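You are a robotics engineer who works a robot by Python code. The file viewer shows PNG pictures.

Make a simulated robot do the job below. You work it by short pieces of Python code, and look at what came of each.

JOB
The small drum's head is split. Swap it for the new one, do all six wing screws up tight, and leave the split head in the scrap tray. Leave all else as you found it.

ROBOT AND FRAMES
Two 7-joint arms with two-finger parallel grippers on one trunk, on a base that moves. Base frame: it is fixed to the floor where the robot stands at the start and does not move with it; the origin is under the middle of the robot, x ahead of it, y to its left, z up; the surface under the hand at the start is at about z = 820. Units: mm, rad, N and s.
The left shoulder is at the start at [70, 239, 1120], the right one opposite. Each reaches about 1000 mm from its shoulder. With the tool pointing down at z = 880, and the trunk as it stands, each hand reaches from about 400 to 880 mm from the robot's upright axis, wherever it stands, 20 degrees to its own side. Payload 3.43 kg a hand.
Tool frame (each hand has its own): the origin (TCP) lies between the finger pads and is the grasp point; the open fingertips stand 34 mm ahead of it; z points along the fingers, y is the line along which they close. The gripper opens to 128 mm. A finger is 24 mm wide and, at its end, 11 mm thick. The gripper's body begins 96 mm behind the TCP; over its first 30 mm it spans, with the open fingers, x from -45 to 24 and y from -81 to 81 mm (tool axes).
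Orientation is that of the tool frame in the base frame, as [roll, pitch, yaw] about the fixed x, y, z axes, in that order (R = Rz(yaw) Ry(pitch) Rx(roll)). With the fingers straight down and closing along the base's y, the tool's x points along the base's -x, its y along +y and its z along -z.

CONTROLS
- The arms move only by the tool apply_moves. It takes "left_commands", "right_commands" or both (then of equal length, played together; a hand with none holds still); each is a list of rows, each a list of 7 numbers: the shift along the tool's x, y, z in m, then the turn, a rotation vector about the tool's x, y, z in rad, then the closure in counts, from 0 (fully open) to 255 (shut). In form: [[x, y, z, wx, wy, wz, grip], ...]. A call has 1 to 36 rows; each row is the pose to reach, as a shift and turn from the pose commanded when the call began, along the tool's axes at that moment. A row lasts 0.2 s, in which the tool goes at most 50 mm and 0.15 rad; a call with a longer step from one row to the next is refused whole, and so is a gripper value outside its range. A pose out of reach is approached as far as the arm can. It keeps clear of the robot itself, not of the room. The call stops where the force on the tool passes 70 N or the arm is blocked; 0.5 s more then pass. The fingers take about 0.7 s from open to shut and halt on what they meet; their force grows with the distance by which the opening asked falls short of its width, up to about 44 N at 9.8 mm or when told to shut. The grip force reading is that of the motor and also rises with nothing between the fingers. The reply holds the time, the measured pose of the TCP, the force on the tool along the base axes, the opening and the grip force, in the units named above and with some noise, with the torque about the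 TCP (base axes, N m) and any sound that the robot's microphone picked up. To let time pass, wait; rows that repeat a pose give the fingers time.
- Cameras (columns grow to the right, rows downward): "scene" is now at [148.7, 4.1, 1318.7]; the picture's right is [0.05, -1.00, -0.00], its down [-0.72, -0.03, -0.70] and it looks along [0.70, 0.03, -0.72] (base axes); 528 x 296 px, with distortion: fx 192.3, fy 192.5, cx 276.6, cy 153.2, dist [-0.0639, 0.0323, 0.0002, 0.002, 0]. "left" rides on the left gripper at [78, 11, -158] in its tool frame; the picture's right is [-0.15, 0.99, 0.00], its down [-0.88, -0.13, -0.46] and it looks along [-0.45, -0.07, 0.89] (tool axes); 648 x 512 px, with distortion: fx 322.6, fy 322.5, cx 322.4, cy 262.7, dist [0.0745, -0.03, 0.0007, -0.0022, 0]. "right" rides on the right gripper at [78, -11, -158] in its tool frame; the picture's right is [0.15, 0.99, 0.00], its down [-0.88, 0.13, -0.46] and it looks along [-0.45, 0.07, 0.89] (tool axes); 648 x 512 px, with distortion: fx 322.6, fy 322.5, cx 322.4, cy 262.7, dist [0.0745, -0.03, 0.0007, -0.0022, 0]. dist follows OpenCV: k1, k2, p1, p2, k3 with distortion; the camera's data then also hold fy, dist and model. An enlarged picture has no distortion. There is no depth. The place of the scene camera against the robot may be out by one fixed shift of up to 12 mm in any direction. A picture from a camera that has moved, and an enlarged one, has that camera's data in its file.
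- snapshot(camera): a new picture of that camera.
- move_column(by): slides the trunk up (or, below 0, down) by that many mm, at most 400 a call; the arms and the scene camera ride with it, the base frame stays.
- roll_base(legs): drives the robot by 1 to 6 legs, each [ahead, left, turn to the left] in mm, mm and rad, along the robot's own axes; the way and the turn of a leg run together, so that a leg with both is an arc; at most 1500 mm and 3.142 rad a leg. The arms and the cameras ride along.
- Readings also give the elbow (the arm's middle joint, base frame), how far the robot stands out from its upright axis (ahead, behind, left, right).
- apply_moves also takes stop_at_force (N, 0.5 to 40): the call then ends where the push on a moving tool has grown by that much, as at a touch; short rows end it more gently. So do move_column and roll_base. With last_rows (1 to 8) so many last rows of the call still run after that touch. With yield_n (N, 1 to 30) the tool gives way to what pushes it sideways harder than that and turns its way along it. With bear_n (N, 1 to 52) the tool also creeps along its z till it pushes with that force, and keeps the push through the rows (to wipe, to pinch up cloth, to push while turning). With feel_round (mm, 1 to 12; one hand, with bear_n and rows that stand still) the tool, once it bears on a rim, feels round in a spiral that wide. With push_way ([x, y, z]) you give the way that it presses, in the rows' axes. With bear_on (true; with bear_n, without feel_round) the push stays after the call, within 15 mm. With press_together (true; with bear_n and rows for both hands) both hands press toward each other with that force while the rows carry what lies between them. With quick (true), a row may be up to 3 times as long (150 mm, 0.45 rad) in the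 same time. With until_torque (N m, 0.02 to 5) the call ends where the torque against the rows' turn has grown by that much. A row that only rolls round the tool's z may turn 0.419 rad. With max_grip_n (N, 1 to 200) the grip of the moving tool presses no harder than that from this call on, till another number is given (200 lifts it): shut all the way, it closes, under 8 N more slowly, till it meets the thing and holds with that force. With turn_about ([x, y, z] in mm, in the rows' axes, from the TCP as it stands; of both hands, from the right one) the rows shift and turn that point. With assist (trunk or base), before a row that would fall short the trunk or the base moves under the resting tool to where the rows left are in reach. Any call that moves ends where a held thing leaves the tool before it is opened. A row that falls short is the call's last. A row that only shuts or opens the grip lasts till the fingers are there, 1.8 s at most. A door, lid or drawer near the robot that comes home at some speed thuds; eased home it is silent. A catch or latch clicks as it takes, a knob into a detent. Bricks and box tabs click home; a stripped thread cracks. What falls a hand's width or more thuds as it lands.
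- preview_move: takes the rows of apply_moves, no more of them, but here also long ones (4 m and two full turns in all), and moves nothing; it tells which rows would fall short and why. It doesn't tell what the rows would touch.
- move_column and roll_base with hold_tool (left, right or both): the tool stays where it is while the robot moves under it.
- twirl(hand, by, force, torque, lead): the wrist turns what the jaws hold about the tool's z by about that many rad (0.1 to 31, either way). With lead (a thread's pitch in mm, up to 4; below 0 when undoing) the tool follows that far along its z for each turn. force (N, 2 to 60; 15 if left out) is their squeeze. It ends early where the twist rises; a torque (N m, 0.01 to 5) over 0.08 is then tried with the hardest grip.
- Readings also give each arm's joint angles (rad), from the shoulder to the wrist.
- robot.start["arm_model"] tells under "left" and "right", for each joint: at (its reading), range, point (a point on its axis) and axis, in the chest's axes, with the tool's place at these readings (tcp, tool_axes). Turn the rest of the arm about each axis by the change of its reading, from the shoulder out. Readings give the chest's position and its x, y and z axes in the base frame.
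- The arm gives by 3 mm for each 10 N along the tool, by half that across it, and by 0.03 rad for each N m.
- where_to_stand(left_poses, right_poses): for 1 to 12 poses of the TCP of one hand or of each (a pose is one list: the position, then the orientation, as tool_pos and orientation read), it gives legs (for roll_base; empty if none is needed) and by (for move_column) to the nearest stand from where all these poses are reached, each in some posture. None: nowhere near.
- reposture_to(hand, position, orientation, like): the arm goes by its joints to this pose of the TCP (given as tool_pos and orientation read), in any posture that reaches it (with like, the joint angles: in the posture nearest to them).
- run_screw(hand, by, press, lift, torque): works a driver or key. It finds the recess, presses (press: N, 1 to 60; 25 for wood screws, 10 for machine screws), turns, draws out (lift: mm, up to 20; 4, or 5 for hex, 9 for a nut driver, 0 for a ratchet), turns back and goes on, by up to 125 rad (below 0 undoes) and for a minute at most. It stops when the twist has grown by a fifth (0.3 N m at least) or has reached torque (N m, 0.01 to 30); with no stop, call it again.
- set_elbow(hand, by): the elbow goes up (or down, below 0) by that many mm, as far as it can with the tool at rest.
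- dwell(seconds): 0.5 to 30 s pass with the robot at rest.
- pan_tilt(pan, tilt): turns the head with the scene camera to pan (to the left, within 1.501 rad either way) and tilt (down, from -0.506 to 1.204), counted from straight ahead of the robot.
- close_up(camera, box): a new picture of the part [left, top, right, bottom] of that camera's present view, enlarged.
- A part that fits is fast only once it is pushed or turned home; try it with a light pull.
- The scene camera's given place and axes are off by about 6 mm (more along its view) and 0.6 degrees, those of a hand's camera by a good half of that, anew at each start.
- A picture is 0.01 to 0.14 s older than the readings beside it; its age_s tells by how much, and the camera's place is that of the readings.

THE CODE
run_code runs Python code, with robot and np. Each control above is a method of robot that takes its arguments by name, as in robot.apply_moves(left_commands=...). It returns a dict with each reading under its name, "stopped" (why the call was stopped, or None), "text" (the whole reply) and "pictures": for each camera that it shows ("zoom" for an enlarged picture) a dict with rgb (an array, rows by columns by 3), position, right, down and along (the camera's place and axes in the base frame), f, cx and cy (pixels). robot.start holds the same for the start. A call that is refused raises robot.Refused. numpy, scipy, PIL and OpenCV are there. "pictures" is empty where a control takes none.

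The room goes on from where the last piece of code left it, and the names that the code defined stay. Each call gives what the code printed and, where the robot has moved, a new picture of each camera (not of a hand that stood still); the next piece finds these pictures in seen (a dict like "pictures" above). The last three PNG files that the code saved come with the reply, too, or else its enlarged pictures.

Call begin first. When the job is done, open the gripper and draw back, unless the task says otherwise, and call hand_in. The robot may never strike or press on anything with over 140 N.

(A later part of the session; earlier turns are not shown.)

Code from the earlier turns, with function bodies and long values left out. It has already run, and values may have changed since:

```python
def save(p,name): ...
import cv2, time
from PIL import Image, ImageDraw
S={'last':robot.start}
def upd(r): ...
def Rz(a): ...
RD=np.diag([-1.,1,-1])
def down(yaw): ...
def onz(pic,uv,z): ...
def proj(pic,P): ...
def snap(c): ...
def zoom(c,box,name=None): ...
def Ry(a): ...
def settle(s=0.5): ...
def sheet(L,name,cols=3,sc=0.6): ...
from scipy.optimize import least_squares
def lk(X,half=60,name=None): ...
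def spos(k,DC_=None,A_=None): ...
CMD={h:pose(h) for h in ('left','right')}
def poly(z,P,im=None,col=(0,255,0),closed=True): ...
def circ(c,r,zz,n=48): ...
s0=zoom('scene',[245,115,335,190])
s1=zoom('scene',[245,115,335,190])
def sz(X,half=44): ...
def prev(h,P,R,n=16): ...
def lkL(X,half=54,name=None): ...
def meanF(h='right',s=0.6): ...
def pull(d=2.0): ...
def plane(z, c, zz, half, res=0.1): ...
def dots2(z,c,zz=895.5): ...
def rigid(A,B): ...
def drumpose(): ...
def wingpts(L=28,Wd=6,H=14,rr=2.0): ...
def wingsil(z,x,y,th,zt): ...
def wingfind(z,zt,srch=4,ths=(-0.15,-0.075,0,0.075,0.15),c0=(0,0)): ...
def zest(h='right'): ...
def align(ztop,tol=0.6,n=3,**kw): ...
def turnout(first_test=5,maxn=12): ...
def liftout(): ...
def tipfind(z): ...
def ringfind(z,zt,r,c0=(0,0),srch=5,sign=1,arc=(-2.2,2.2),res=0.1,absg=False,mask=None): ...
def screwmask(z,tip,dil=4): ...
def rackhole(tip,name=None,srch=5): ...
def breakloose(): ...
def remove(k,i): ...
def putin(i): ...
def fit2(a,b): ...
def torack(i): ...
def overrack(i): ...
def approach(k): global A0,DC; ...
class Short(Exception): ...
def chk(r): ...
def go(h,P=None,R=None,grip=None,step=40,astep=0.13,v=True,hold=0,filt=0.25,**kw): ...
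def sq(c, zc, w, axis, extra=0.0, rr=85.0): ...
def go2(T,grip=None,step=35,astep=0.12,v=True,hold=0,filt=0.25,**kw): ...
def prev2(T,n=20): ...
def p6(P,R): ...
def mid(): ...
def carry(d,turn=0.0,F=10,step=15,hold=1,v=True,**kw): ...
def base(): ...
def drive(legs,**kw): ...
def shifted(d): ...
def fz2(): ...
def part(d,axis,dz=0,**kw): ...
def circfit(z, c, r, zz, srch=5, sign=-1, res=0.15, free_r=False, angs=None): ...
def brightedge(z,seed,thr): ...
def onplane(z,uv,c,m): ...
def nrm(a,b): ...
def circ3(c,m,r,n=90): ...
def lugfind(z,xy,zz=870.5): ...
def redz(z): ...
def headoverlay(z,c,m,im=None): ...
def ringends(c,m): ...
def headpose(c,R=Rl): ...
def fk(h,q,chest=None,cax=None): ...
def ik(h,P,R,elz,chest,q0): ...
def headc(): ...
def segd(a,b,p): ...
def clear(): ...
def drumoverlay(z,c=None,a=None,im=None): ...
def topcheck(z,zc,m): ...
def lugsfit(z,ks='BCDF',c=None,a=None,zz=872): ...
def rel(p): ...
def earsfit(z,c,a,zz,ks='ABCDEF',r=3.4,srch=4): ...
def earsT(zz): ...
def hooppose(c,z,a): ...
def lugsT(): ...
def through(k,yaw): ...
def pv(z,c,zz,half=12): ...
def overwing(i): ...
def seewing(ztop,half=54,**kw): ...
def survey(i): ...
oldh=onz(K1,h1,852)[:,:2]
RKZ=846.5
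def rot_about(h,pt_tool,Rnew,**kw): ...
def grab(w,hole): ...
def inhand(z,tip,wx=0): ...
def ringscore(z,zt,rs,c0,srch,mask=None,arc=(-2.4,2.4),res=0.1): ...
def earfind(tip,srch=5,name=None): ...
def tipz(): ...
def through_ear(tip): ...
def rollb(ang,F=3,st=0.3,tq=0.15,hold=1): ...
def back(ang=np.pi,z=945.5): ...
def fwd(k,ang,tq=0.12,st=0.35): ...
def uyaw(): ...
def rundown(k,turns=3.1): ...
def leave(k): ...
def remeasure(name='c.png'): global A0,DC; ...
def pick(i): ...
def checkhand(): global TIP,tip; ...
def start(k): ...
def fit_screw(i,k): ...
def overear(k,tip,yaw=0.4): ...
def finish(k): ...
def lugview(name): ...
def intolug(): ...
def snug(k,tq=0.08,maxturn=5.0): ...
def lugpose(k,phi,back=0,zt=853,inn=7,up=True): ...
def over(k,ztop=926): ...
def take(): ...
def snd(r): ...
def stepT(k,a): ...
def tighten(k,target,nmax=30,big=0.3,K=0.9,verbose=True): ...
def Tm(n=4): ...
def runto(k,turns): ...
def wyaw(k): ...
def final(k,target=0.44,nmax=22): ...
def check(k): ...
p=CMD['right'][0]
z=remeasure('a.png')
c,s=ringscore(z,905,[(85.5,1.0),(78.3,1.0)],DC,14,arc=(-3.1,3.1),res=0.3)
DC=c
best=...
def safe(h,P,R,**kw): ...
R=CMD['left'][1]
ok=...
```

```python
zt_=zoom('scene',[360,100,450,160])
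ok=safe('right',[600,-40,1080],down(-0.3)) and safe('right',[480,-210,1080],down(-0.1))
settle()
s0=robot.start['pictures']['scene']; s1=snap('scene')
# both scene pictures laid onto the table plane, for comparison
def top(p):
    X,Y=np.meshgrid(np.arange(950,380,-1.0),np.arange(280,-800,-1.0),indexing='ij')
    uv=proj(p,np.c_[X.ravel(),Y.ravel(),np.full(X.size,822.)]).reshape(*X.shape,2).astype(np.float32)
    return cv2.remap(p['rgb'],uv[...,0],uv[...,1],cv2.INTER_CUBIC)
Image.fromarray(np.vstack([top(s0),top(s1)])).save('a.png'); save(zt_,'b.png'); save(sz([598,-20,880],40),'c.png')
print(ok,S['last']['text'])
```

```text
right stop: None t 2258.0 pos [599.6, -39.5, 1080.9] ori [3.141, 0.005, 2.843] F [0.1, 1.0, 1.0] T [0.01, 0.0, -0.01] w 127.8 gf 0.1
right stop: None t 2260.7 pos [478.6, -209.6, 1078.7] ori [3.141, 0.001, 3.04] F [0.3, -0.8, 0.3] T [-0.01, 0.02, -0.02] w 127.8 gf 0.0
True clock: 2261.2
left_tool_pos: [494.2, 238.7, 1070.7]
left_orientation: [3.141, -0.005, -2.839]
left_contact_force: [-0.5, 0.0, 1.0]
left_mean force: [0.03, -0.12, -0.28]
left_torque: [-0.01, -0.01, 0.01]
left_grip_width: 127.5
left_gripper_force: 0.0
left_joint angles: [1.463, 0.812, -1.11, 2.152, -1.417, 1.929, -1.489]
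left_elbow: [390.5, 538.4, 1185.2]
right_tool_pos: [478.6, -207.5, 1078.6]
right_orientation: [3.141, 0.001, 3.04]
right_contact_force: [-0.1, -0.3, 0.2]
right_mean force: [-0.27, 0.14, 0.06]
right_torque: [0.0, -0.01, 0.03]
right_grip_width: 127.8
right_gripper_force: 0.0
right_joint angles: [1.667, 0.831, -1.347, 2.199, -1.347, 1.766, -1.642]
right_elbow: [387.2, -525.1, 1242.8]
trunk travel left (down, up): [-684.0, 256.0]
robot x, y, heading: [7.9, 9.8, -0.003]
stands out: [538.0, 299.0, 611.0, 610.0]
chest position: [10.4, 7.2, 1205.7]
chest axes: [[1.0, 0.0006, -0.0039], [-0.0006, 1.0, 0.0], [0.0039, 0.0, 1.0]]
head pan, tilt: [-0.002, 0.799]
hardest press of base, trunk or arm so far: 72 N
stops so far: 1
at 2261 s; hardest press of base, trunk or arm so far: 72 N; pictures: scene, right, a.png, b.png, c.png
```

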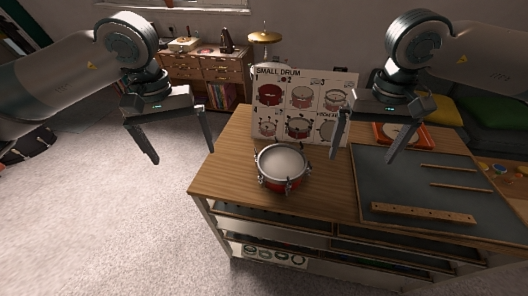

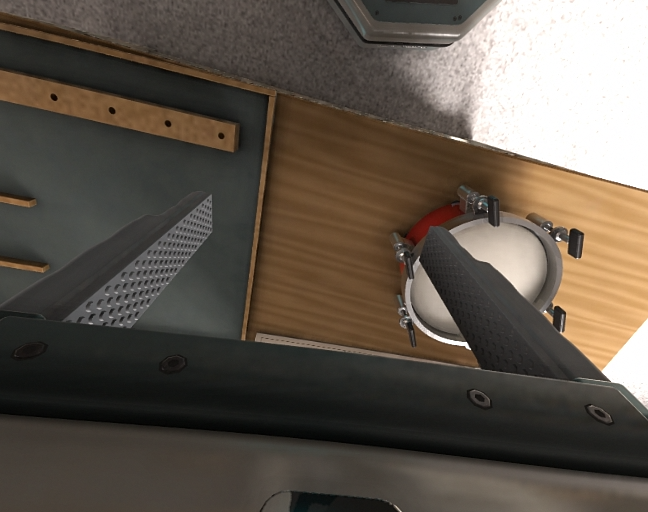

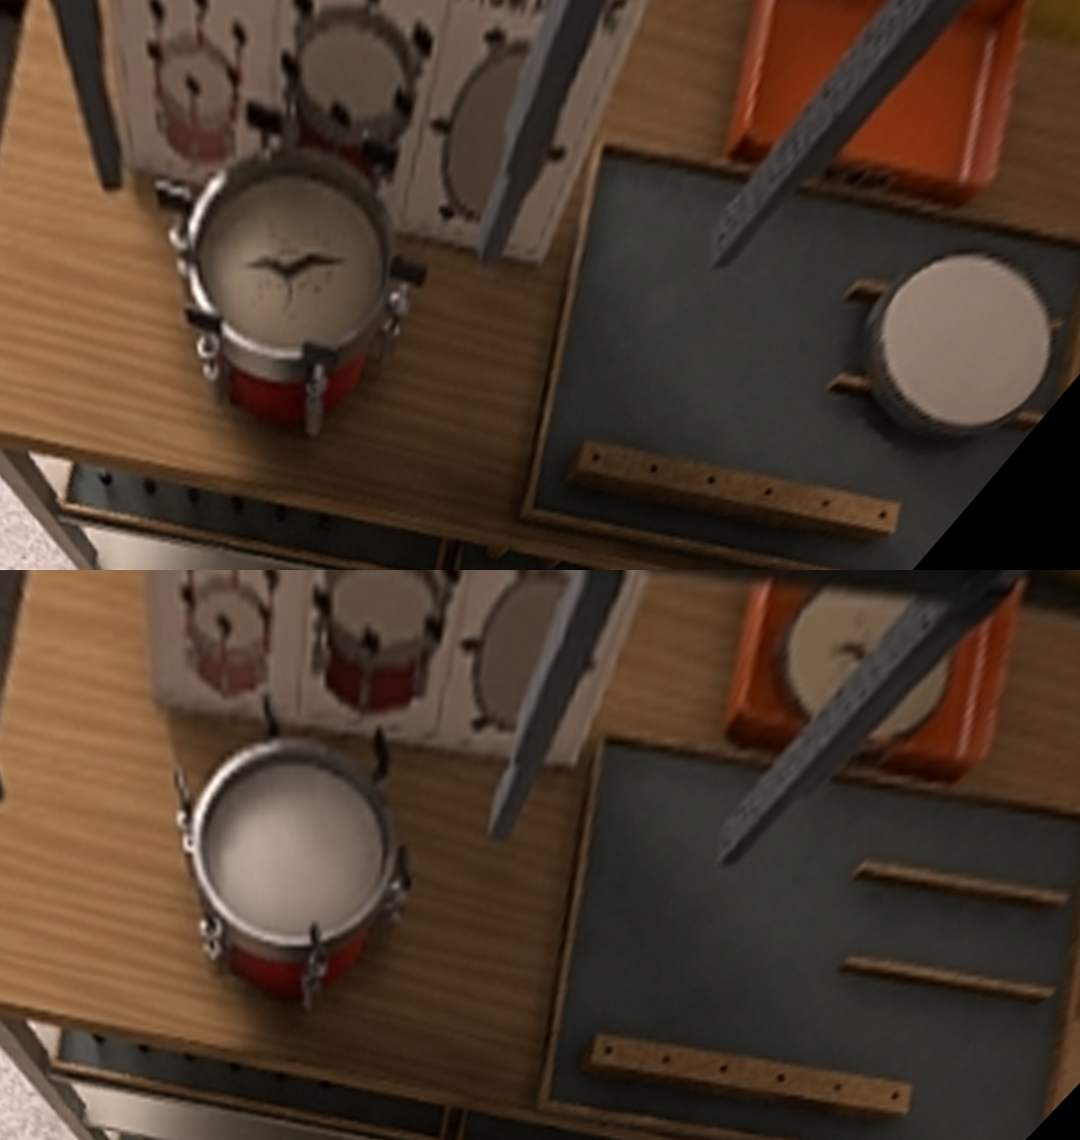

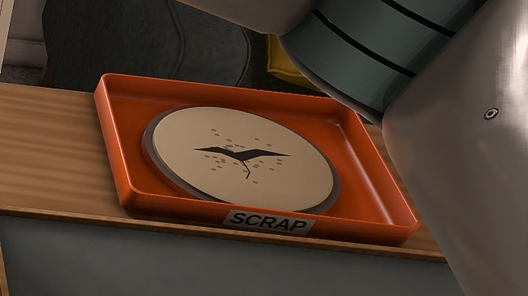

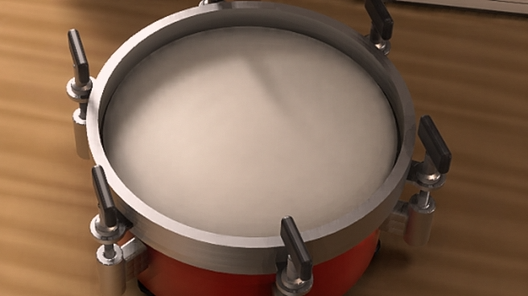

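```python
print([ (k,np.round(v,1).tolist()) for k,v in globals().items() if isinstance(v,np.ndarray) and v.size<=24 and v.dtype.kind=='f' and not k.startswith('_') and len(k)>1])
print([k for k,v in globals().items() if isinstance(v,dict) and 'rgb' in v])
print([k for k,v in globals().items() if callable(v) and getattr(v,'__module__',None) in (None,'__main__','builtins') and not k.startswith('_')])
a=s0['rgb'][40:200,180:480]; b=s1['rgb'][40:200,180:480]
Image.fromarray(np.vstack([cv2.resize(x,None,fx=4,fy=4,interpolation=cv2.INTER_CUBIC) for x in (a,b)])).save('a.png')
zc=zoom('scene',[225,55,395,155]); save(zc,'b.png')
```

```text
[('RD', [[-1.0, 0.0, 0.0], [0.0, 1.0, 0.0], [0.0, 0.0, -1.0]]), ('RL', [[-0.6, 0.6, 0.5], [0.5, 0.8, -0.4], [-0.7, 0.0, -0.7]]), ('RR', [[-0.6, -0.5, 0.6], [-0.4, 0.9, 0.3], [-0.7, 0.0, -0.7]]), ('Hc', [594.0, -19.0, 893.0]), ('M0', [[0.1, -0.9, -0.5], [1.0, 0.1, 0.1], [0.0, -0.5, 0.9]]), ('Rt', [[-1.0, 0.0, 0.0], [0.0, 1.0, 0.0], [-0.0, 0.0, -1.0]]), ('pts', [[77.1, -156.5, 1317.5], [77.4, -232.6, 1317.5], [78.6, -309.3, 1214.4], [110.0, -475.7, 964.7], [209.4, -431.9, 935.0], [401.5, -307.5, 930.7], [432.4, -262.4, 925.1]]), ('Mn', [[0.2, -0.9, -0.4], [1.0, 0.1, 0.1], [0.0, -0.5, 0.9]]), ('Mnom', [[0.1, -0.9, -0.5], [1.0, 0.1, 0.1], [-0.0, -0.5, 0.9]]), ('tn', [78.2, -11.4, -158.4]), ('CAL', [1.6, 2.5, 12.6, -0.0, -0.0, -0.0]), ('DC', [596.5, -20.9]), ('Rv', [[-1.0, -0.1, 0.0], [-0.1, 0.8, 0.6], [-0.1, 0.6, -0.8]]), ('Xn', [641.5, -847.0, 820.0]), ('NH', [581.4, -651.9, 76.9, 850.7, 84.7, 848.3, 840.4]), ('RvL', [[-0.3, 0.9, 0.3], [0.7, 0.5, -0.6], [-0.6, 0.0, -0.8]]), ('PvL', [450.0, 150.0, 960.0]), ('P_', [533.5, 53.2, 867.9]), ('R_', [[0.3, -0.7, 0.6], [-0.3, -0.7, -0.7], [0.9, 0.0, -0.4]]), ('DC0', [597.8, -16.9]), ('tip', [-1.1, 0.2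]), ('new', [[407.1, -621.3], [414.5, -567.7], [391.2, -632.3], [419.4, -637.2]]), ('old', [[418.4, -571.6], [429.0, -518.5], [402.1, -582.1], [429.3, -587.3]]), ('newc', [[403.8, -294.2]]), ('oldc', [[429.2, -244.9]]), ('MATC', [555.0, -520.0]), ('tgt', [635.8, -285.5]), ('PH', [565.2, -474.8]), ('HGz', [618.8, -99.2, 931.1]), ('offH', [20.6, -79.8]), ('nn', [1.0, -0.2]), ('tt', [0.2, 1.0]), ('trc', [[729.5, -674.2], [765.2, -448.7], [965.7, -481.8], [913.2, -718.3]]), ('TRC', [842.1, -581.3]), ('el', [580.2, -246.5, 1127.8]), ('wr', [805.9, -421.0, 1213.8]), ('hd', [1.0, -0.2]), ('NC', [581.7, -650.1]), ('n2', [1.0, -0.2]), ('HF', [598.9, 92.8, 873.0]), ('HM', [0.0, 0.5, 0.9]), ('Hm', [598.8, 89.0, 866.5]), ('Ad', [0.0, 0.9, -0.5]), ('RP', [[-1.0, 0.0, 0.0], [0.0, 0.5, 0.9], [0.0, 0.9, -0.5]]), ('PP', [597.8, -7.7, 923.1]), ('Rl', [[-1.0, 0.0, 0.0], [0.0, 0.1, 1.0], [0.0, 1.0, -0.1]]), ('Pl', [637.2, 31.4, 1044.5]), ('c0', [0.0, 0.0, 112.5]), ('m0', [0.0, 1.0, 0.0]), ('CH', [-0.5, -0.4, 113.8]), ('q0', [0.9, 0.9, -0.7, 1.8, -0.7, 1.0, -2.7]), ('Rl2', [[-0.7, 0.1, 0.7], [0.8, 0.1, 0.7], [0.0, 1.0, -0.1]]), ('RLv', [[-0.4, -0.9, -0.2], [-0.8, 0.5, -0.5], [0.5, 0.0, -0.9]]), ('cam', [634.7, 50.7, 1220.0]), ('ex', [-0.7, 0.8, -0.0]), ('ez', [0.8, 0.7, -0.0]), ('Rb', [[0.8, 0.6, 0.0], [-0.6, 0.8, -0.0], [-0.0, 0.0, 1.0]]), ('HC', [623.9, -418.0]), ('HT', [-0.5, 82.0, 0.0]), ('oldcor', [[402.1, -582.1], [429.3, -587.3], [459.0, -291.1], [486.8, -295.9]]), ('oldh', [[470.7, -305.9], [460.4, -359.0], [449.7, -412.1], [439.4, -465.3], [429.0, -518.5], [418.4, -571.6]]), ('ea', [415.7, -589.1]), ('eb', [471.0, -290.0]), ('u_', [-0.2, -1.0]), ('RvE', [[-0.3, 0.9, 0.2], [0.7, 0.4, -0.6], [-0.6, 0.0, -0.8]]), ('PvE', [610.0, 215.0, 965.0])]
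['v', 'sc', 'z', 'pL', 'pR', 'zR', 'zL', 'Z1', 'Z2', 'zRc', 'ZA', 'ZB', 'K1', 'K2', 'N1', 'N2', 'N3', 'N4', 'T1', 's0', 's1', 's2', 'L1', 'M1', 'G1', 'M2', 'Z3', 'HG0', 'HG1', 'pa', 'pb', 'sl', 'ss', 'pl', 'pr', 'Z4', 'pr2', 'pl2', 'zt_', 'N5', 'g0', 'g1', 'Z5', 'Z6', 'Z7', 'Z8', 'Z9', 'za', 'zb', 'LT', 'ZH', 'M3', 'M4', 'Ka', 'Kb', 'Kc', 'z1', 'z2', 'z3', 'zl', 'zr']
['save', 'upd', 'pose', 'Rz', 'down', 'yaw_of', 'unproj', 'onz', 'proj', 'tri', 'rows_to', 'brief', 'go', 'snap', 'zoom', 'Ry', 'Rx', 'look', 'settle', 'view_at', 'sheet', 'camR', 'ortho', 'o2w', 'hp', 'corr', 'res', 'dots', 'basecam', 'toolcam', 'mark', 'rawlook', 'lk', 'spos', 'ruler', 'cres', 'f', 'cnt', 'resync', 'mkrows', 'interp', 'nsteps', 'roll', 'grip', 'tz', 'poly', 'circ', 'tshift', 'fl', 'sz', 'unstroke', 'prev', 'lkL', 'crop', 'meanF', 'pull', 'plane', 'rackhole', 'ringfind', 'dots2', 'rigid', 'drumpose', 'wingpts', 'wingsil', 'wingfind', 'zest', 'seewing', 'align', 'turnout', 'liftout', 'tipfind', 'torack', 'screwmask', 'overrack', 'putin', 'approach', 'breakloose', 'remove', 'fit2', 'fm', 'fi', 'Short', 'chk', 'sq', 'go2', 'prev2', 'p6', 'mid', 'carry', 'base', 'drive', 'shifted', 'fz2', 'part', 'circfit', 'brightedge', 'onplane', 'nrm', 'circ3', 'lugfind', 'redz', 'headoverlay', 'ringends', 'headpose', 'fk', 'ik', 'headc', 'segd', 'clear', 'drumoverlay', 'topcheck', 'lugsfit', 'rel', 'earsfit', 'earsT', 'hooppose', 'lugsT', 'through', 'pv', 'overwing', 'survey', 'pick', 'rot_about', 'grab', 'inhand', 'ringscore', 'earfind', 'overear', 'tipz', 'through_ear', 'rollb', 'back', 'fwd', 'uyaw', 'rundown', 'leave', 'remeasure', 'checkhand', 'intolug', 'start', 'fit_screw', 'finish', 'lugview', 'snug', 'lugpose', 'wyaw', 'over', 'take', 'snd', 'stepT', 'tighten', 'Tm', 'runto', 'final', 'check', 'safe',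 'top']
at 2261 s; hardest press of base, trunk or arm so far: 72 N; pictures: a.png, b.png
```

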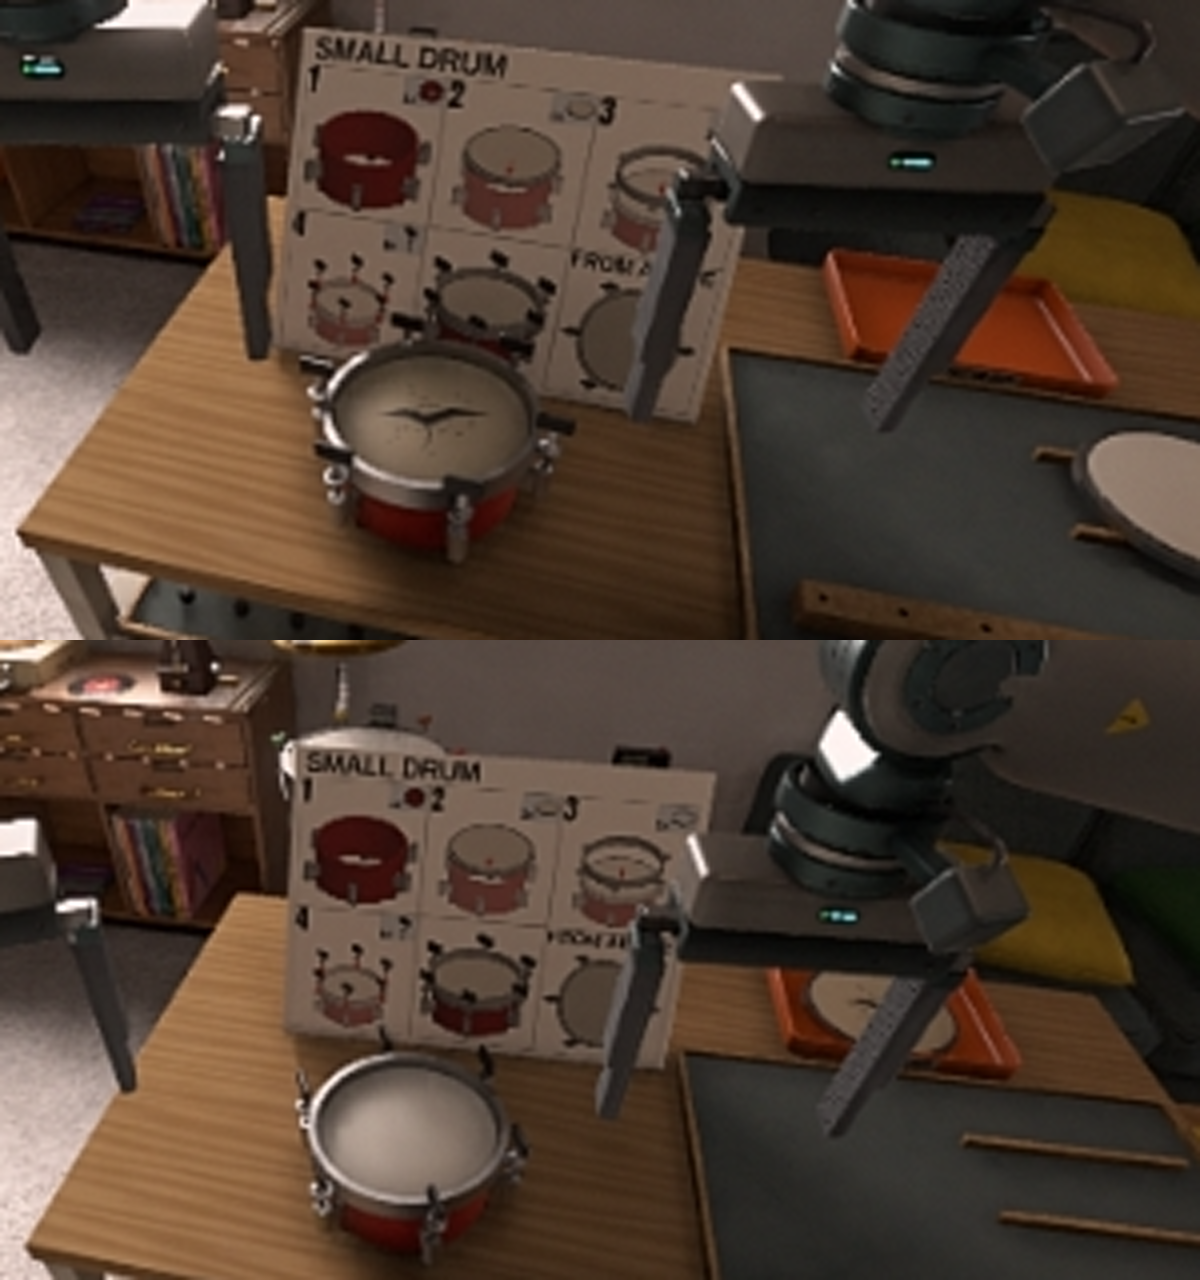

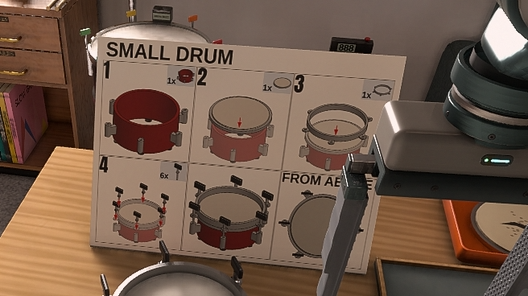

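```python
def px(u,v): return [180+(u+0.5)/4-0.5,40+(v+0.5)/4-0.5]
C0={'TL':px(305,28),'TR':px(780,78),'BL':px(275,347),'BR':px(695,421)}
C1={'TL':px(295,105),'TR':px(716,132),'BL':px(286,392),'BR':px(665,427)}
def cardpts(x,W=425,Hh=307,t=0.52):
    c=np.array([x[0],x[1],822.]); n=np.array([np.cos(x[2]),np.sin(x[2]),0]); l=np.array([-n[1],n[0],0]); up=n*np.sin(t)+np.array([0,0,np.cos(t)])
    return {'BL':c+l*W/2,'BR':c-l*W/2,'TL':c+l*W/2+up*Hh,'TR':c-l*W/2+up*Hh}
def r_(x):
    o=[]
    for p,C,xx in ((s0,C0,x[:3]),(s1,C1,x[3:6])):
        q=cardpts(xx,*x[6:]); o+=[proj(p,q[k])[0]-C[k] for k in C]
    return np.concatenate(o)
o=least_squares(r_,[730,-60,-0.2,780,-90,-0.15,425,307,0.52]); print(np.round(o.x,3),np.round(o.fun,1))
for nm,(a,b) in {'table FL':((22,533),(30,1247-640)),'table BL':((270,197),(236,256)),'mat BL':((724,348),(679,412)),'tray':((826,253),(769,330)),'hole':((822,597),(822,597))}.items():
    print(nm,onz(s0,px(*a),822),onz(s1,px(*b),822))
# stored pictures that show the card's foot
names=['sc','s2','ss','ZA','ZB','K1','K2','T1','M1','G1','M2','Z3','HG0','HG1','pa','pb','sl','pl','pr','Z4','pr2','pl2','N5','g0','g1','Z5','Z6','Z7','Z8','Z9','LT','ZH','M3','M4','Ka','Kb','Kc']
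q0_=cardpts(o.x[:3],*o.x[6:]); q1_=cardpts(o.x[3:6],*o.x[6:]); L=[]
for n in names:
    p=globals()[n]
    try:
        m=np.array([q0_['BL']*(1-a)+q0_['BR']*a for a in np.linspace(0,1,9)]); 
        if (((m-np.array(p['position']))@np.array(p['along']))<30).any(): continue
        uv=proj(p,m); H_,W_=p['rgb'].shape[:2]
        if ((uv[:,0]>0)&(uv[:,0]<W_)&(uv[:,1]>0)&(uv[:,1]<H_)).sum()<2: continue
        im=p['rgb'].copy()
        for q,col in ((q0_,(0,255,0)),(q1_,(255,0,0))):
            cv2.polylines(im,[np.round(proj(p,np.array([q['BL']*(1-a)+q['BR']*a for a in np.linspace(0,1,19)]))).astype(np.int32)],False,col,1)
        im=cv2.resize(im,(648,512)); cv2.putText(im,n,(10,40),0,1.3,(255,255,0),3); L.append(im)
    except Exception as e: print(n,e)
print(len(L)); sheet(L,'a.png',cols=4,sc=0.55)
```

```text
[735.297 -53.555  -0.226 786.095 -86.882  -0.14  424.56  303.738   0.51 ] [-0.1  0.4  0.3 -0.6 -0.1 -0.2 -0.1  0.2  0.2  0.4 -0.1 -0.  -0.  -0.2 -0.   0. ]
table FL [[525.716 327.041 822.   ]] [[526.036 327.75  822.   ]]
table BL [[1107.763  209.803  822.   ]] [[1104.781  221.269  822.   ]]
mat BL [[ 803.504 -318.448  822.   ]] [[ 780.988 -319.146  822.   ]]
tray [[1003.433 -497.15   822.   ]] [[ 933.59  -475.635  822.   ]]
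hole [[ 493.241 -315.199  822.   ]] [[ 535.909 -385.839  822.   ]]
21
at 2261 s; hardest press of base, trunk or arm so far: 72 N; pictures: a.png
```

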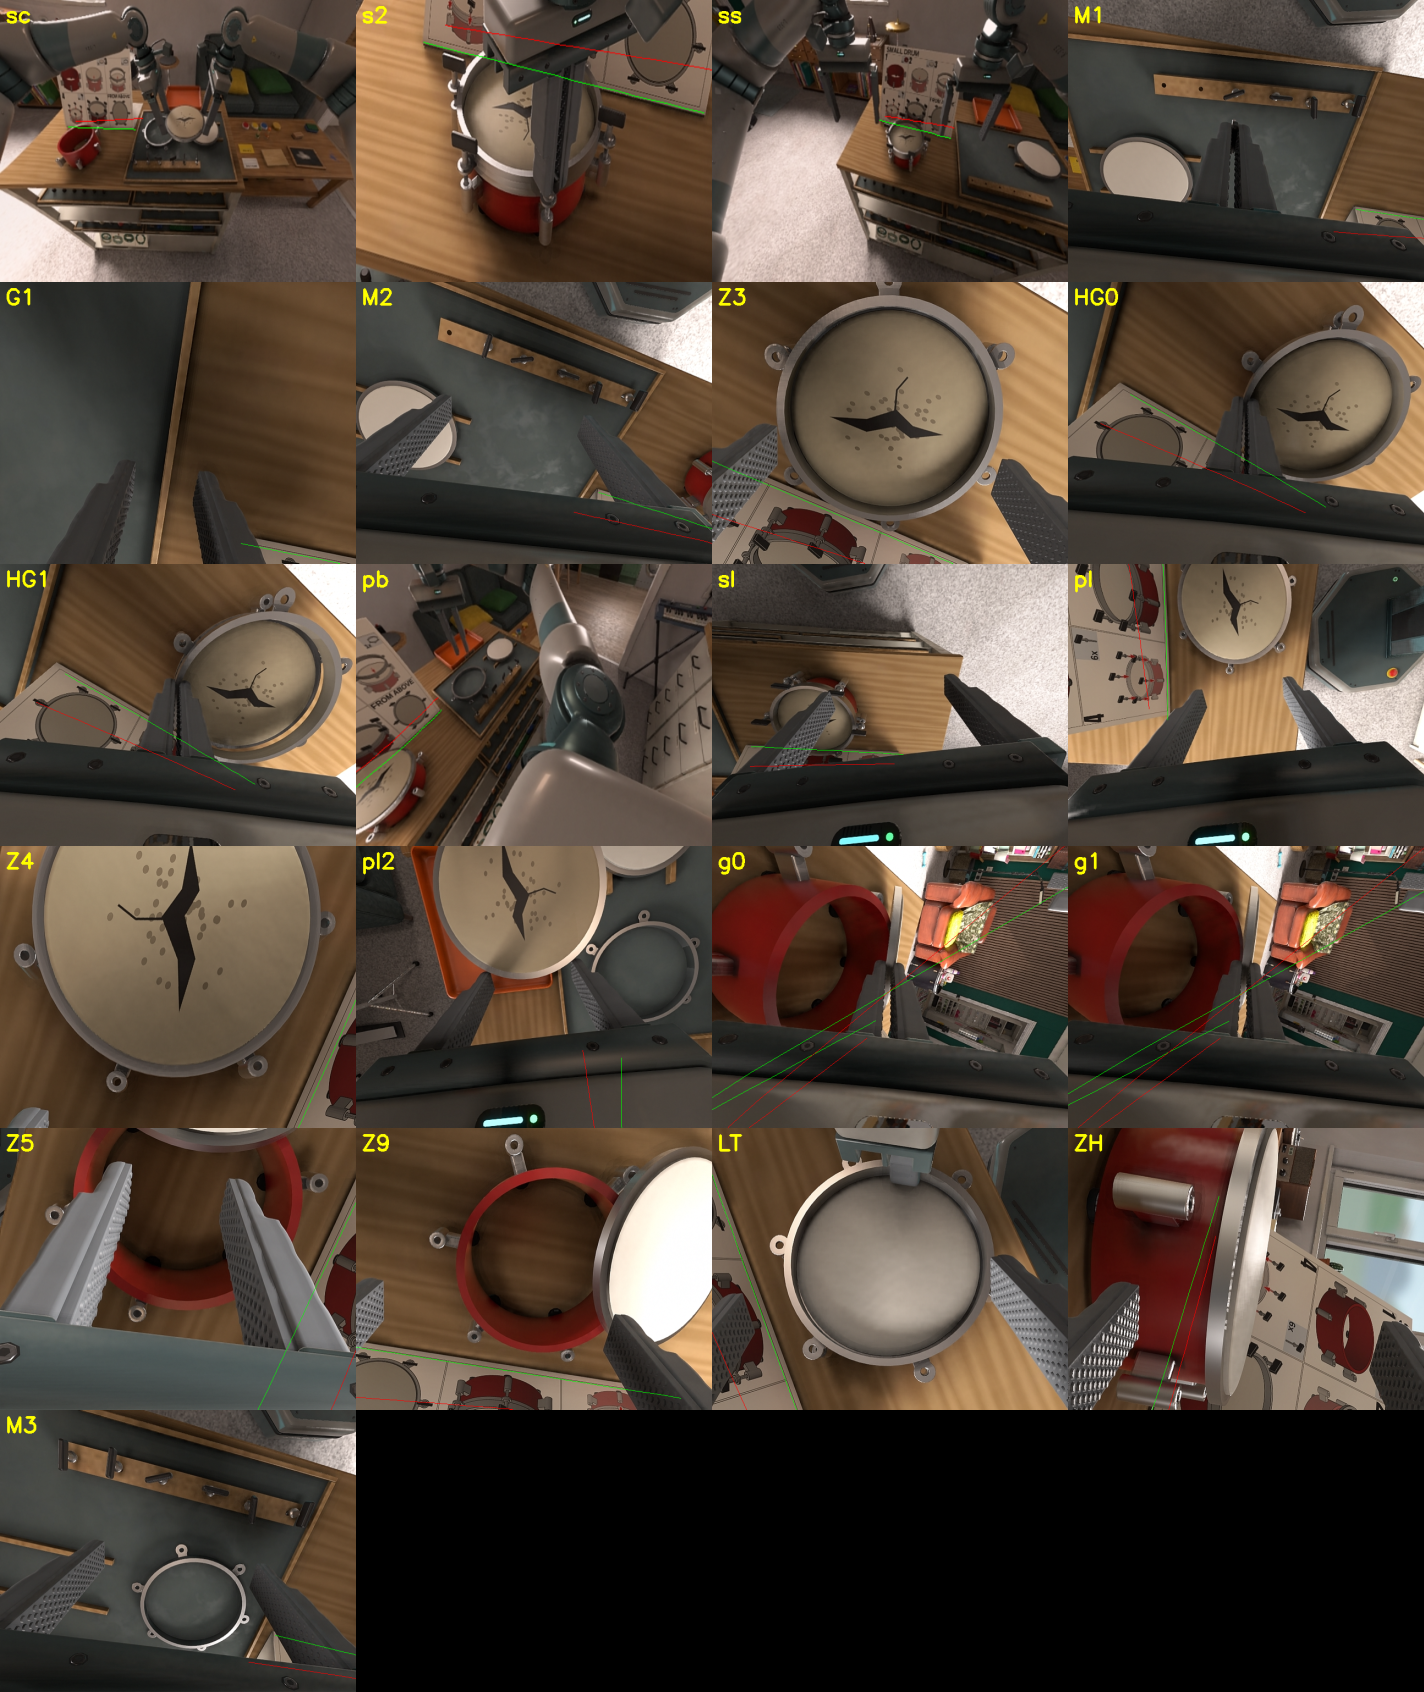

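```python
CD0=o.x[:3].copy(); CD1=o.x[3:6].copy(); CDIM=o.x[6:].copy()
ok=safe('left',[620,330,1060],Rz(-0.5)@Ry(-0.4)@RD,grip=255) and safe('left',[800,330,1010],Rz(-0.9)@Ry(-0.8)@RD)
ok2=safe('right',[520,-440,1060],down(-0.2))
settle()
pl=snap('left'); save(lkL([900,50,920],190),'a.png')
zM=lk([450,-440,845],230); im=zM['rgb'].copy()
for h in oldh: im=poly(zM,circ(h,4,846),im)
Image.fromarray(im).save('b.png')
```

```text
left stop: None t 2263.8 pos [620.9, 332.1, 1058.7] ori [3.139, 0.396, 2.641] F [-0.2, -0.1, 0.1] T [-0.01, 0.0, 0.0] w 55.5 gf 0.0
NO [800, 330, 1010] left hand would fall short: row 6, 7, 8, 9, 10, 11, 12, 13, 14, 15, 16 (row 6: joint 7 at its end (1 is at the shoulder); short by 10.0 mm and 0.035 rad; another posture of the arm reaches the last pose; with assist the robot looks for a place from which the rows are in reach)
right stop: None t 2266.8 pos [521.1, -442.2, 1058.0] ori [3.136, -0.002, 2.941] F [0.9, 1.0, 0.6] T [-0.01, -0.03, 0.0] w 127.8 gf 0.0
at 2267 s; hardest press of base, trunk or arm so far: 72 N; pictures: scene, right, left, a.png, b.png
```

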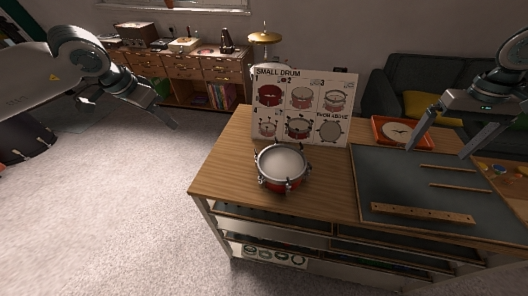

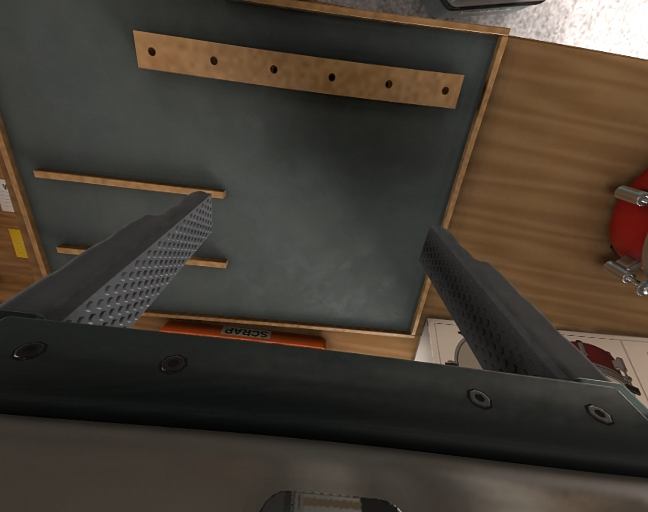

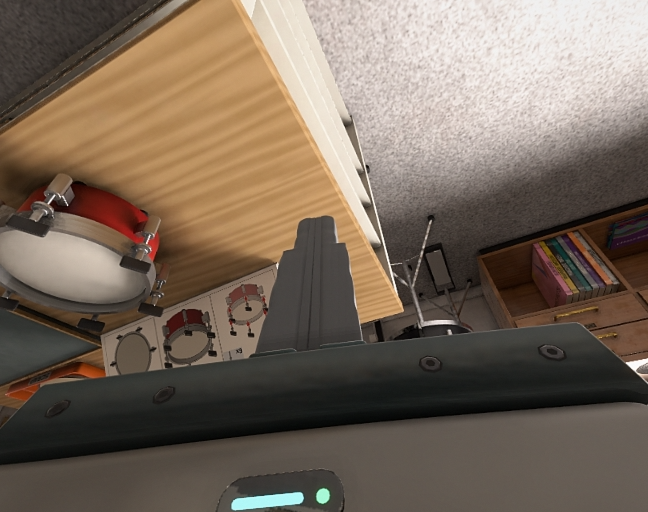

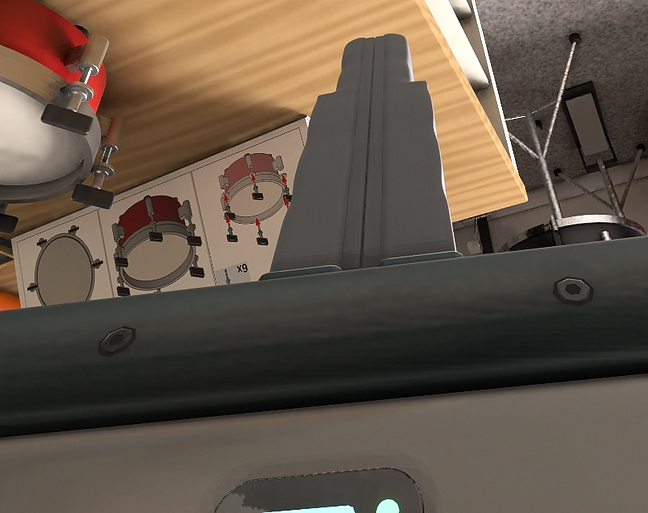

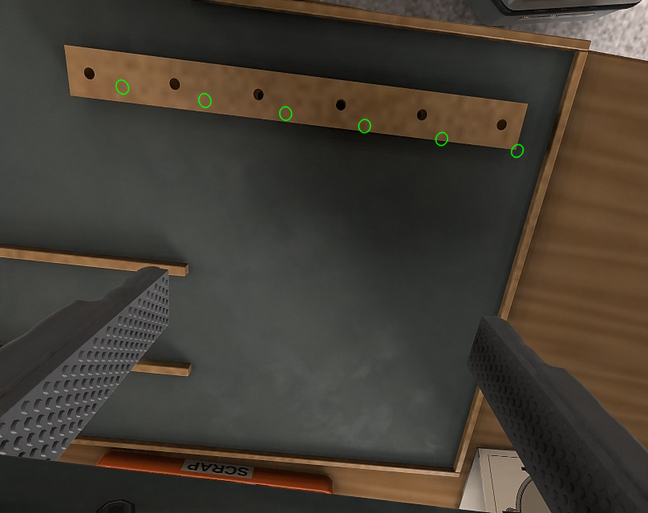

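```python
print(RKZ)
uvh=np.array([(501.5,125),(422,115),(340.5,105),(258.5,94),(174.5,84),(89,73.5)])
nh=onz(zM,uvh,RKZ)[:,:2]; print(nh, np.linalg.norm(np.diff(nh,axis=0),axis=1)); print(nh-oldh)
print('mat corners',onz(zM,np.array([(590,42),(460,477)]),832))
for P,R in (([820,340,1010],Rz(-0.2)@Ry(-0.6)@RD),([850,330,1000],Rz(0)@Ry(-0.5)@RD),([850,330,1000],Rz(0.2)@Ry(-0.5)@RD)):
    if safe('left',P,R): break
settle(); pl=snap('left')
```

```text
846.5
[[ 454.235 -318.595]
 [ 445.375 -372.978]
 [ 436.595 -427.768]
 [ 427.376 -481.891]
 [ 418.817 -536.44 ]
 [ 410.076 -590.977]] [55.1   55.489 54.902 55.216 55.233]
[[-16.484 -12.722]
 [-15.055 -13.954]
 [-13.086 -15.636]
 [-12.015 -16.595]
 [-10.135 -17.959]
 [ -8.349 -19.375]]
mat corners [[ 408.418 -261.072  832.   ]
 [ 773.663 -318.465  832.   ]]
left stop: None t 2269.6 pos [819.2, 338.1, 1009.1] ori [-3.141, 0.594, 2.941] F [0.4, 0.1, 0.7] T [-0.02, 0.03, 0.02] w 0.2 gf 0.0
at 2270 s; hardest press of base, trunk or arm so far: 72 N; pictures: scene, left
```

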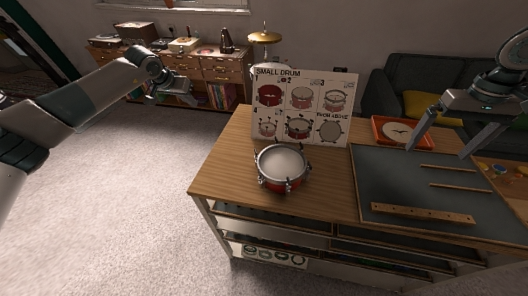

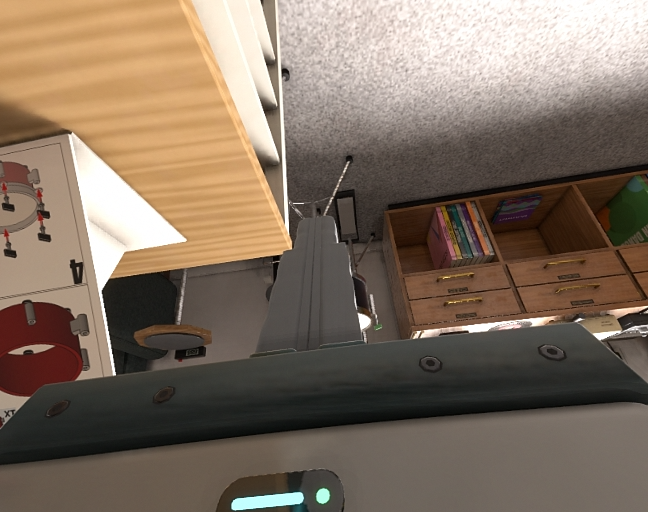

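```python
KA=zoom('left',[0,105,240,295]); save(KA,'a.png')
KB=zoom('left',[0,230,200,388]); save(KB,'b.png')
print(pl['position'],pl['along'])
print(onz(pl,np.array([(71,131),(187,240),(125,250)]),822))
```

```text
[ 671.6  378.  1096.6] [ 0.843 -0.24  -0.481]
[[806.577 111.965 822.   ]
 [996.609  84.557 822.   ]
 [981.669  -8.691 822.   ]]
at 2270 s; hardest press of base, trunk or arm so far: 72 N; pictures: a.png, b.png
```

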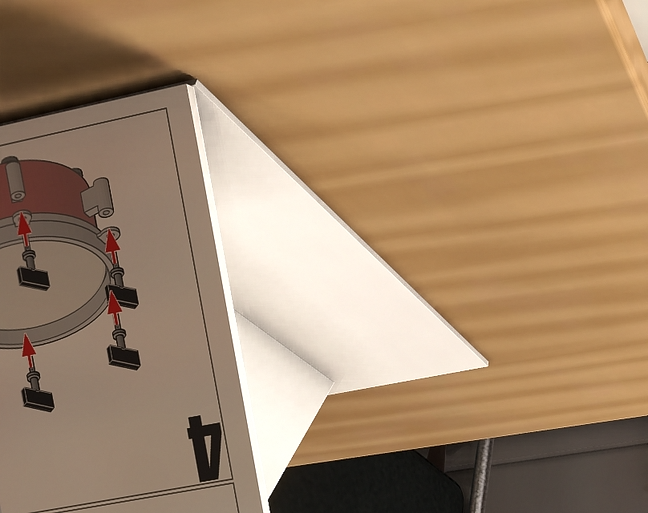

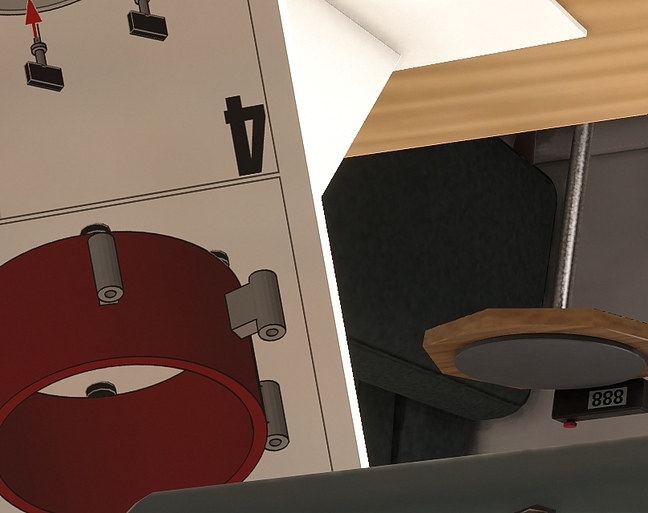

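```python
def cardframe(x,t=0.51):
    n=np.array([np.cos(x[2]),np.sin(x[2]),0]); l=np.array([-n[1],n[0],0]); up=n*np.sin(t)+np.array([0,0,np.cos(t)])
    return np.array([x[0],x[1],822.]),l,up
def cardgrip(x,h,beta,s=150,depth=40,back=0):
    c,l,up=cardframe(x); sg=1 if h=='left' else -1
    z=-sg*l*np.cos(beta)-up*np.sin(beta); xx=up*np.cos(beta)-sg*l*np.sin(beta); R=np.c_[xx,np.cross(z,xx),z]
    e=c+sg*l*212+up*s
    return e+z*(depth-34-back),R
OFF=np.array([-13,-7,0.01]); CN=CD1+OFF; CT=CD0+OFF
for h in ('right','left'):
    for beta in (0.0,0.35,0.6,0.85):
        P_,R_=cardgrip(CN,h,beta); print(h,beta,np.round(P_),prev(h,P_,R_)[:230])
```

```text
right 0.0 [ 819. -308.  953.] right hand would fall short: row 10, 11, 12, 13, 14, 15, 16 (row 10: joint 6 at its end (1 is at the shoulder); short by 17.0 mm and 0.122 rad; no clear posture reaches the last pose from here; it does with the base 100.0 mm ahead
right 0.35 [ 818. -308.  951.] right hand would fall short: row 11, 12, 13, 14, 15, 16 (row 11: joint 6 at its end (1 is at the shoulder); short by 20.0 mm and 0.122 rad; no clear posture reaches the last pose from here; it does with the base 200.0 mm ahead and
right 0.6 [ 817. -308.  950.] right hand would fall short: row 11, 12, 13, 14, 15, 16 (row 11: joint 6 at its end (1 is at the shoulder); short by 9.0 mm and 0.052 rad; no clear posture reaches the last pose from here; it does with the base 200.0 mm ahead and 
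right 0.85 [ 817. -309.  949.] right hand would fall short: row 12, 13, 14, 15, 16 (row 12: joint 6 at its end (1 is at the shoulder); short by 21.0 mm and 0.105 rad; no clear posture reaches the last pose from here; it does with the base 200.0 mm ahead and 0.0
left 0.0 [872. 101. 953.] left hand would fall short: row 6, 7, 8, 9, 10, 11, 12, 13, 14, 15, 16 (row 6: the arm is stretched; short by 13.0 mm and 0.157 rad; no clear posture reaches the last pose from here; it does with the base 200.0 mm ahead and 0.0 to
left 0.35 [871. 101. 951.] left hand would fall short: row 6, 7, 8, 9, 10, 11, 12, 13, 14, 15, 16 (row 6: the arm is stretched; short by 3.0 mm and 0.017 rad; no clear posture reaches the last pose from here; it does with the base 200.0 mm ahead and 0.0 to 
left 0.6 [871. 102. 950.] left hand would fall short: row 7, 8, 9, 10, 11, 12, 13, 14, 15, 16 (row 7: the arm is stretched; short by 9.0 mm and 0.087 rad; no clear posture reaches the last pose from here; it does with the base 200.0 mm ahead and 0.0 to the
left 0.85 [870. 103. 949.] left hand would fall short: row 8, 9, 10, 11, 12, 13, 14, 15, 16 (row 8: the arm is stretched; short by 16.0 mm and 0.14 rad; no clear posture reaches the last pose from here; it does with the base 200.0 mm ahead and 0.0 to the le
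at 2270 s; hardest press of base, trunk or arm so far: 72 N; pictures: scene
```

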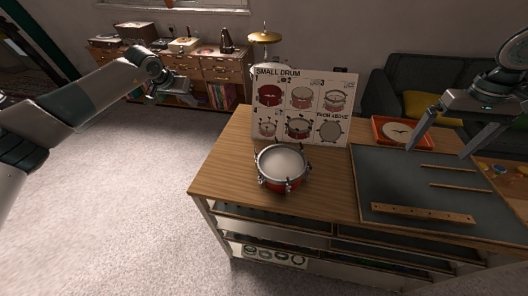

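```python
for h in ('right','left'):
    for beta in (0.0,0.35,0.6):
        ps=[p6(*cardgrip(CN,h,beta,back=70)),p6(*cardgrip(CN,h,beta)),p6(*cardgrip(CT,h,beta)),p6(*cardgrip(CT,h,beta,back=70))]
        r=robot.where_to_stand(**{h+'_poses':ps}); print(h,beta,r['text'])
print(onz(zM,np.array([(560,18),(505,14)]),250))
```

```text
right 0.0 legs: [[75.0, -225.0, 0.0], [0.0, 0.0, 0.262]]
by: -100.0
right 0.35 legs: [[75.0, -225.0, 0.0], [0.0, 0.0, 0.524]]
by: -100.0
right 0.6 legs: [[75.0, -300.0, 0.0], [0.0, 0.0, 0.524]]
by: 0.0
left 0.0 legs: [[150.0, 75.0, 0.0], [0.0, 0.0, -0.524]]
by: -100.0
left 0.35 legs: [[150.0, 150.0, 0.0], [0.0, 0.0, -0.524]]
by: -100.0
left 0.6 legs: [[150.0, 150.0, 0.0], [0.0, 0.0, -1.047]]
by: 0.0
[[ 308.648  -43.123  250.   ]
 [ 298.458 -134.875  250.   ]]
at 2270 s; hardest press of base, trunk or arm so far: 72 N; pictures: scene
```

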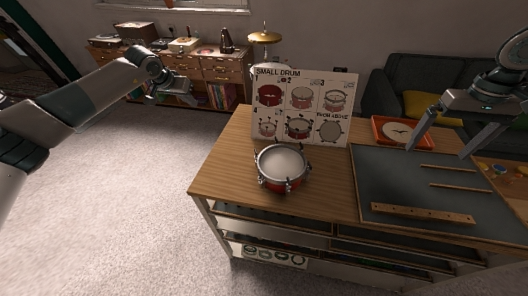

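```python
ok=safe('left',[620,300,1070],Rz(0)@Ry(-0.3)@RD) and safe('left',[500,230,1100],down(0.4)) and safe('right',[470,-250,1110],down(-0.2))
upd(robot.pan_tilt(pan=1.1,tilt=0.8)); sL=snap('scene'); save(sL,'a.png')
upd(robot.pan_tilt(pan=0.0,tilt=0.8))
def eq(P,R,Sx):
    b=base(); M=Rz(b[2]-Sx[2]); return M@(P-[Sx[0],Sx[1],0])+[b[0],b[1],0],M@R
for Sx in ((230,570,-0.8),(200,500,-0.6),(260,620,-1.1)):
    for beta in (0.3,0.6):
        o_=[]
        for x,bk in ((CN,70),(CN,0),(CT,0),(CT,70)):
            P_,R_=eq(*cardgrip(x,'left',beta,back=bk),Sx); t=prev('left',P_,R_,n=24); o_.append('ok' if 'every row' in t else t[28:150])
        q,e,pts=ik('left',P_,R_,1100,np.array(S['last']['chest position']),np.array(S['last']['left_joint angles']))
        print(Sx,beta,o_,np.round(q,2),round(e,1))
```

```text
left stop: None t 2272.9 pos [618.8, 299.9, 1071.3] ori [3.141, 0.304, -3.14] F [-0.3, -0.2, 0.0] T [0.0, 0.0, 0.03] w 0.2 gf 0.0
left stop: None t 2274.7 pos [499.3, 231.3, 1100.1] ori [3.14, -0.003, -2.741] F [-0.3, 0.1, 0.0] T [-0.04, -0.01, -0.05] w 0.2 gf 0.1
right stop: None t 2277.1 pos [470.7, -248.6, 1110.6] ori [3.141, 0.004, 2.942] F [-0.8, -0.2, -0.7] T [0.0, 0.0, 0.0] w 127.8 gf 0.0
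(230, 570, -0.8) 0.3 ['ok', 'ok', 'ok', 'ok'] [ 1.15  0.91 -1.41  1.53 -0.45  0.52 -0.96] 0.0
(230, 570, -0.8) 0.6 ['ok', 'ok', 'ok', 'ok'] [ 1.17  0.8  -1.2   1.39 -0.98  0.92 -0.49] 0.0
(200, 500, -0.6) 0.3 ['ok', 'ok', 'ok', 'ok'] [ 1.22  0.75 -1.47  1.37 -0.41  0.7  -1.02] 0.0
(200, 500, -0.6) 0.6 ['ok', 'ok', 'ok', 'ok'] [ 1.23  0.62 -1.23  1.21 -0.92  1.08 -0.62] 0.0
(260, 620, -1.1) 0.3 ['ok', 'ok', 'ok', 'ok'] [ 0.77  1.22 -1.03  1.74 -0.55  0.36 -0.86] 0.0
(260, 620, -1.1) 0.6 ['ok', 'ok', 'ok', 'ok'] [ 0.89  1.14 -0.93  1.63 -1.06  0.8  -0.34] 0.0
at 2281 s; hardest press of base, trunk or arm so far: 72 N; pictures: scene, right, left, a.png
```

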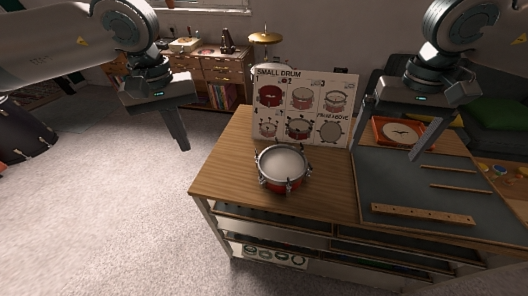

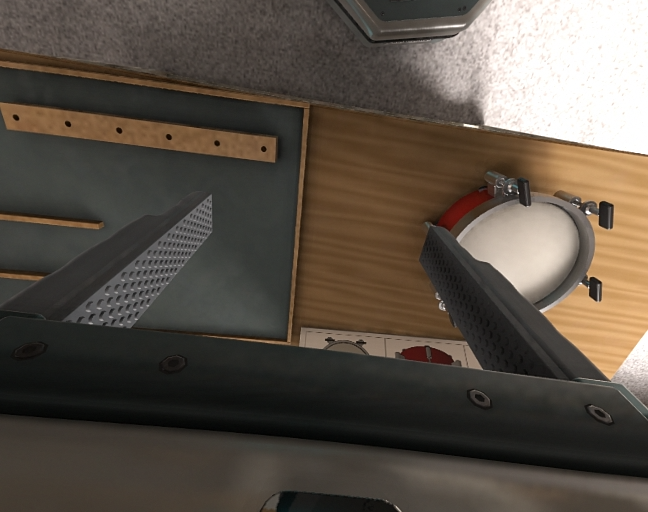

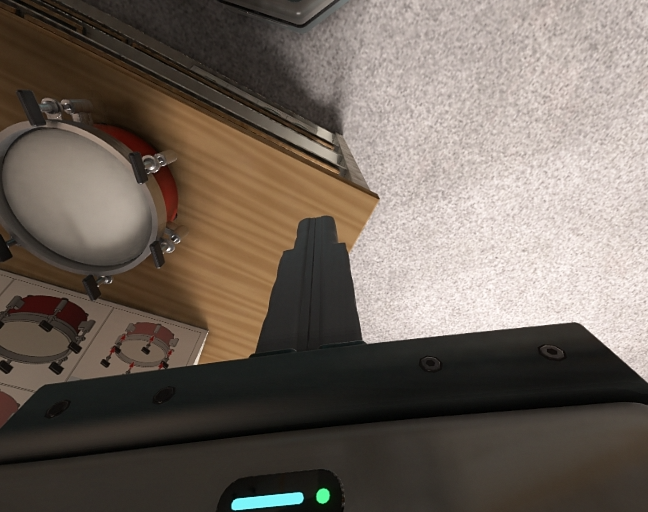

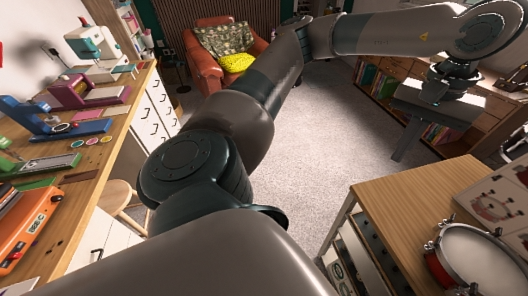

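```python
for zz in (750,850): print('desk',onz(sL,np.array([(155,62),(115,160),(75,250)]),zz)[:,:2])
print('stool seat',onz(sL,np.array([(131,190),(115,180),(112,215)]),480)[:,:2],'legs',onz(sL,np.array([(146,235),(143,205)]),0)[:,:2])
print('drawers foot',onz(sL,np.array([(181,127),(165,140)]),0)[:,:2],'chair',onz(sL,np.array([(200,97),(240,85)]),0)[:,:2])
print(S['last']['stands out'])
upd(robot.pan_tilt(pan=1.5,tilt=1.0)); sL2=snap('scene'); save(sL2,'a.png'); upd(robot.pan_tilt(pan=0.0,tilt=0.8))
```

```text
desk [[ -89.547 2250.446]
 [-320.605  974.59 ]
 [-401.828  569.688]]
desk [[ -60.43  1923.056]
 [-256.473  840.541]
 [-325.388  496.997]]
stool seat [[-387.02  1016.943]
 [-479.498 1143.949]
 [-474.856  887.376]] legs [[-527.96  1000.639]
 [-543.767 1283.498]]
drawers foot [[-108.303 2225.618]
 [-304.816 2065.338]] chair [[ 238.559 2836.907]
 [ 881.422 2911.45 ]]
[542.0, 299.0, 608.0, 640.0]
at 2285 s; hardest press of base, trunk or arm so far: 72 N; pictures: scene, a.png
```

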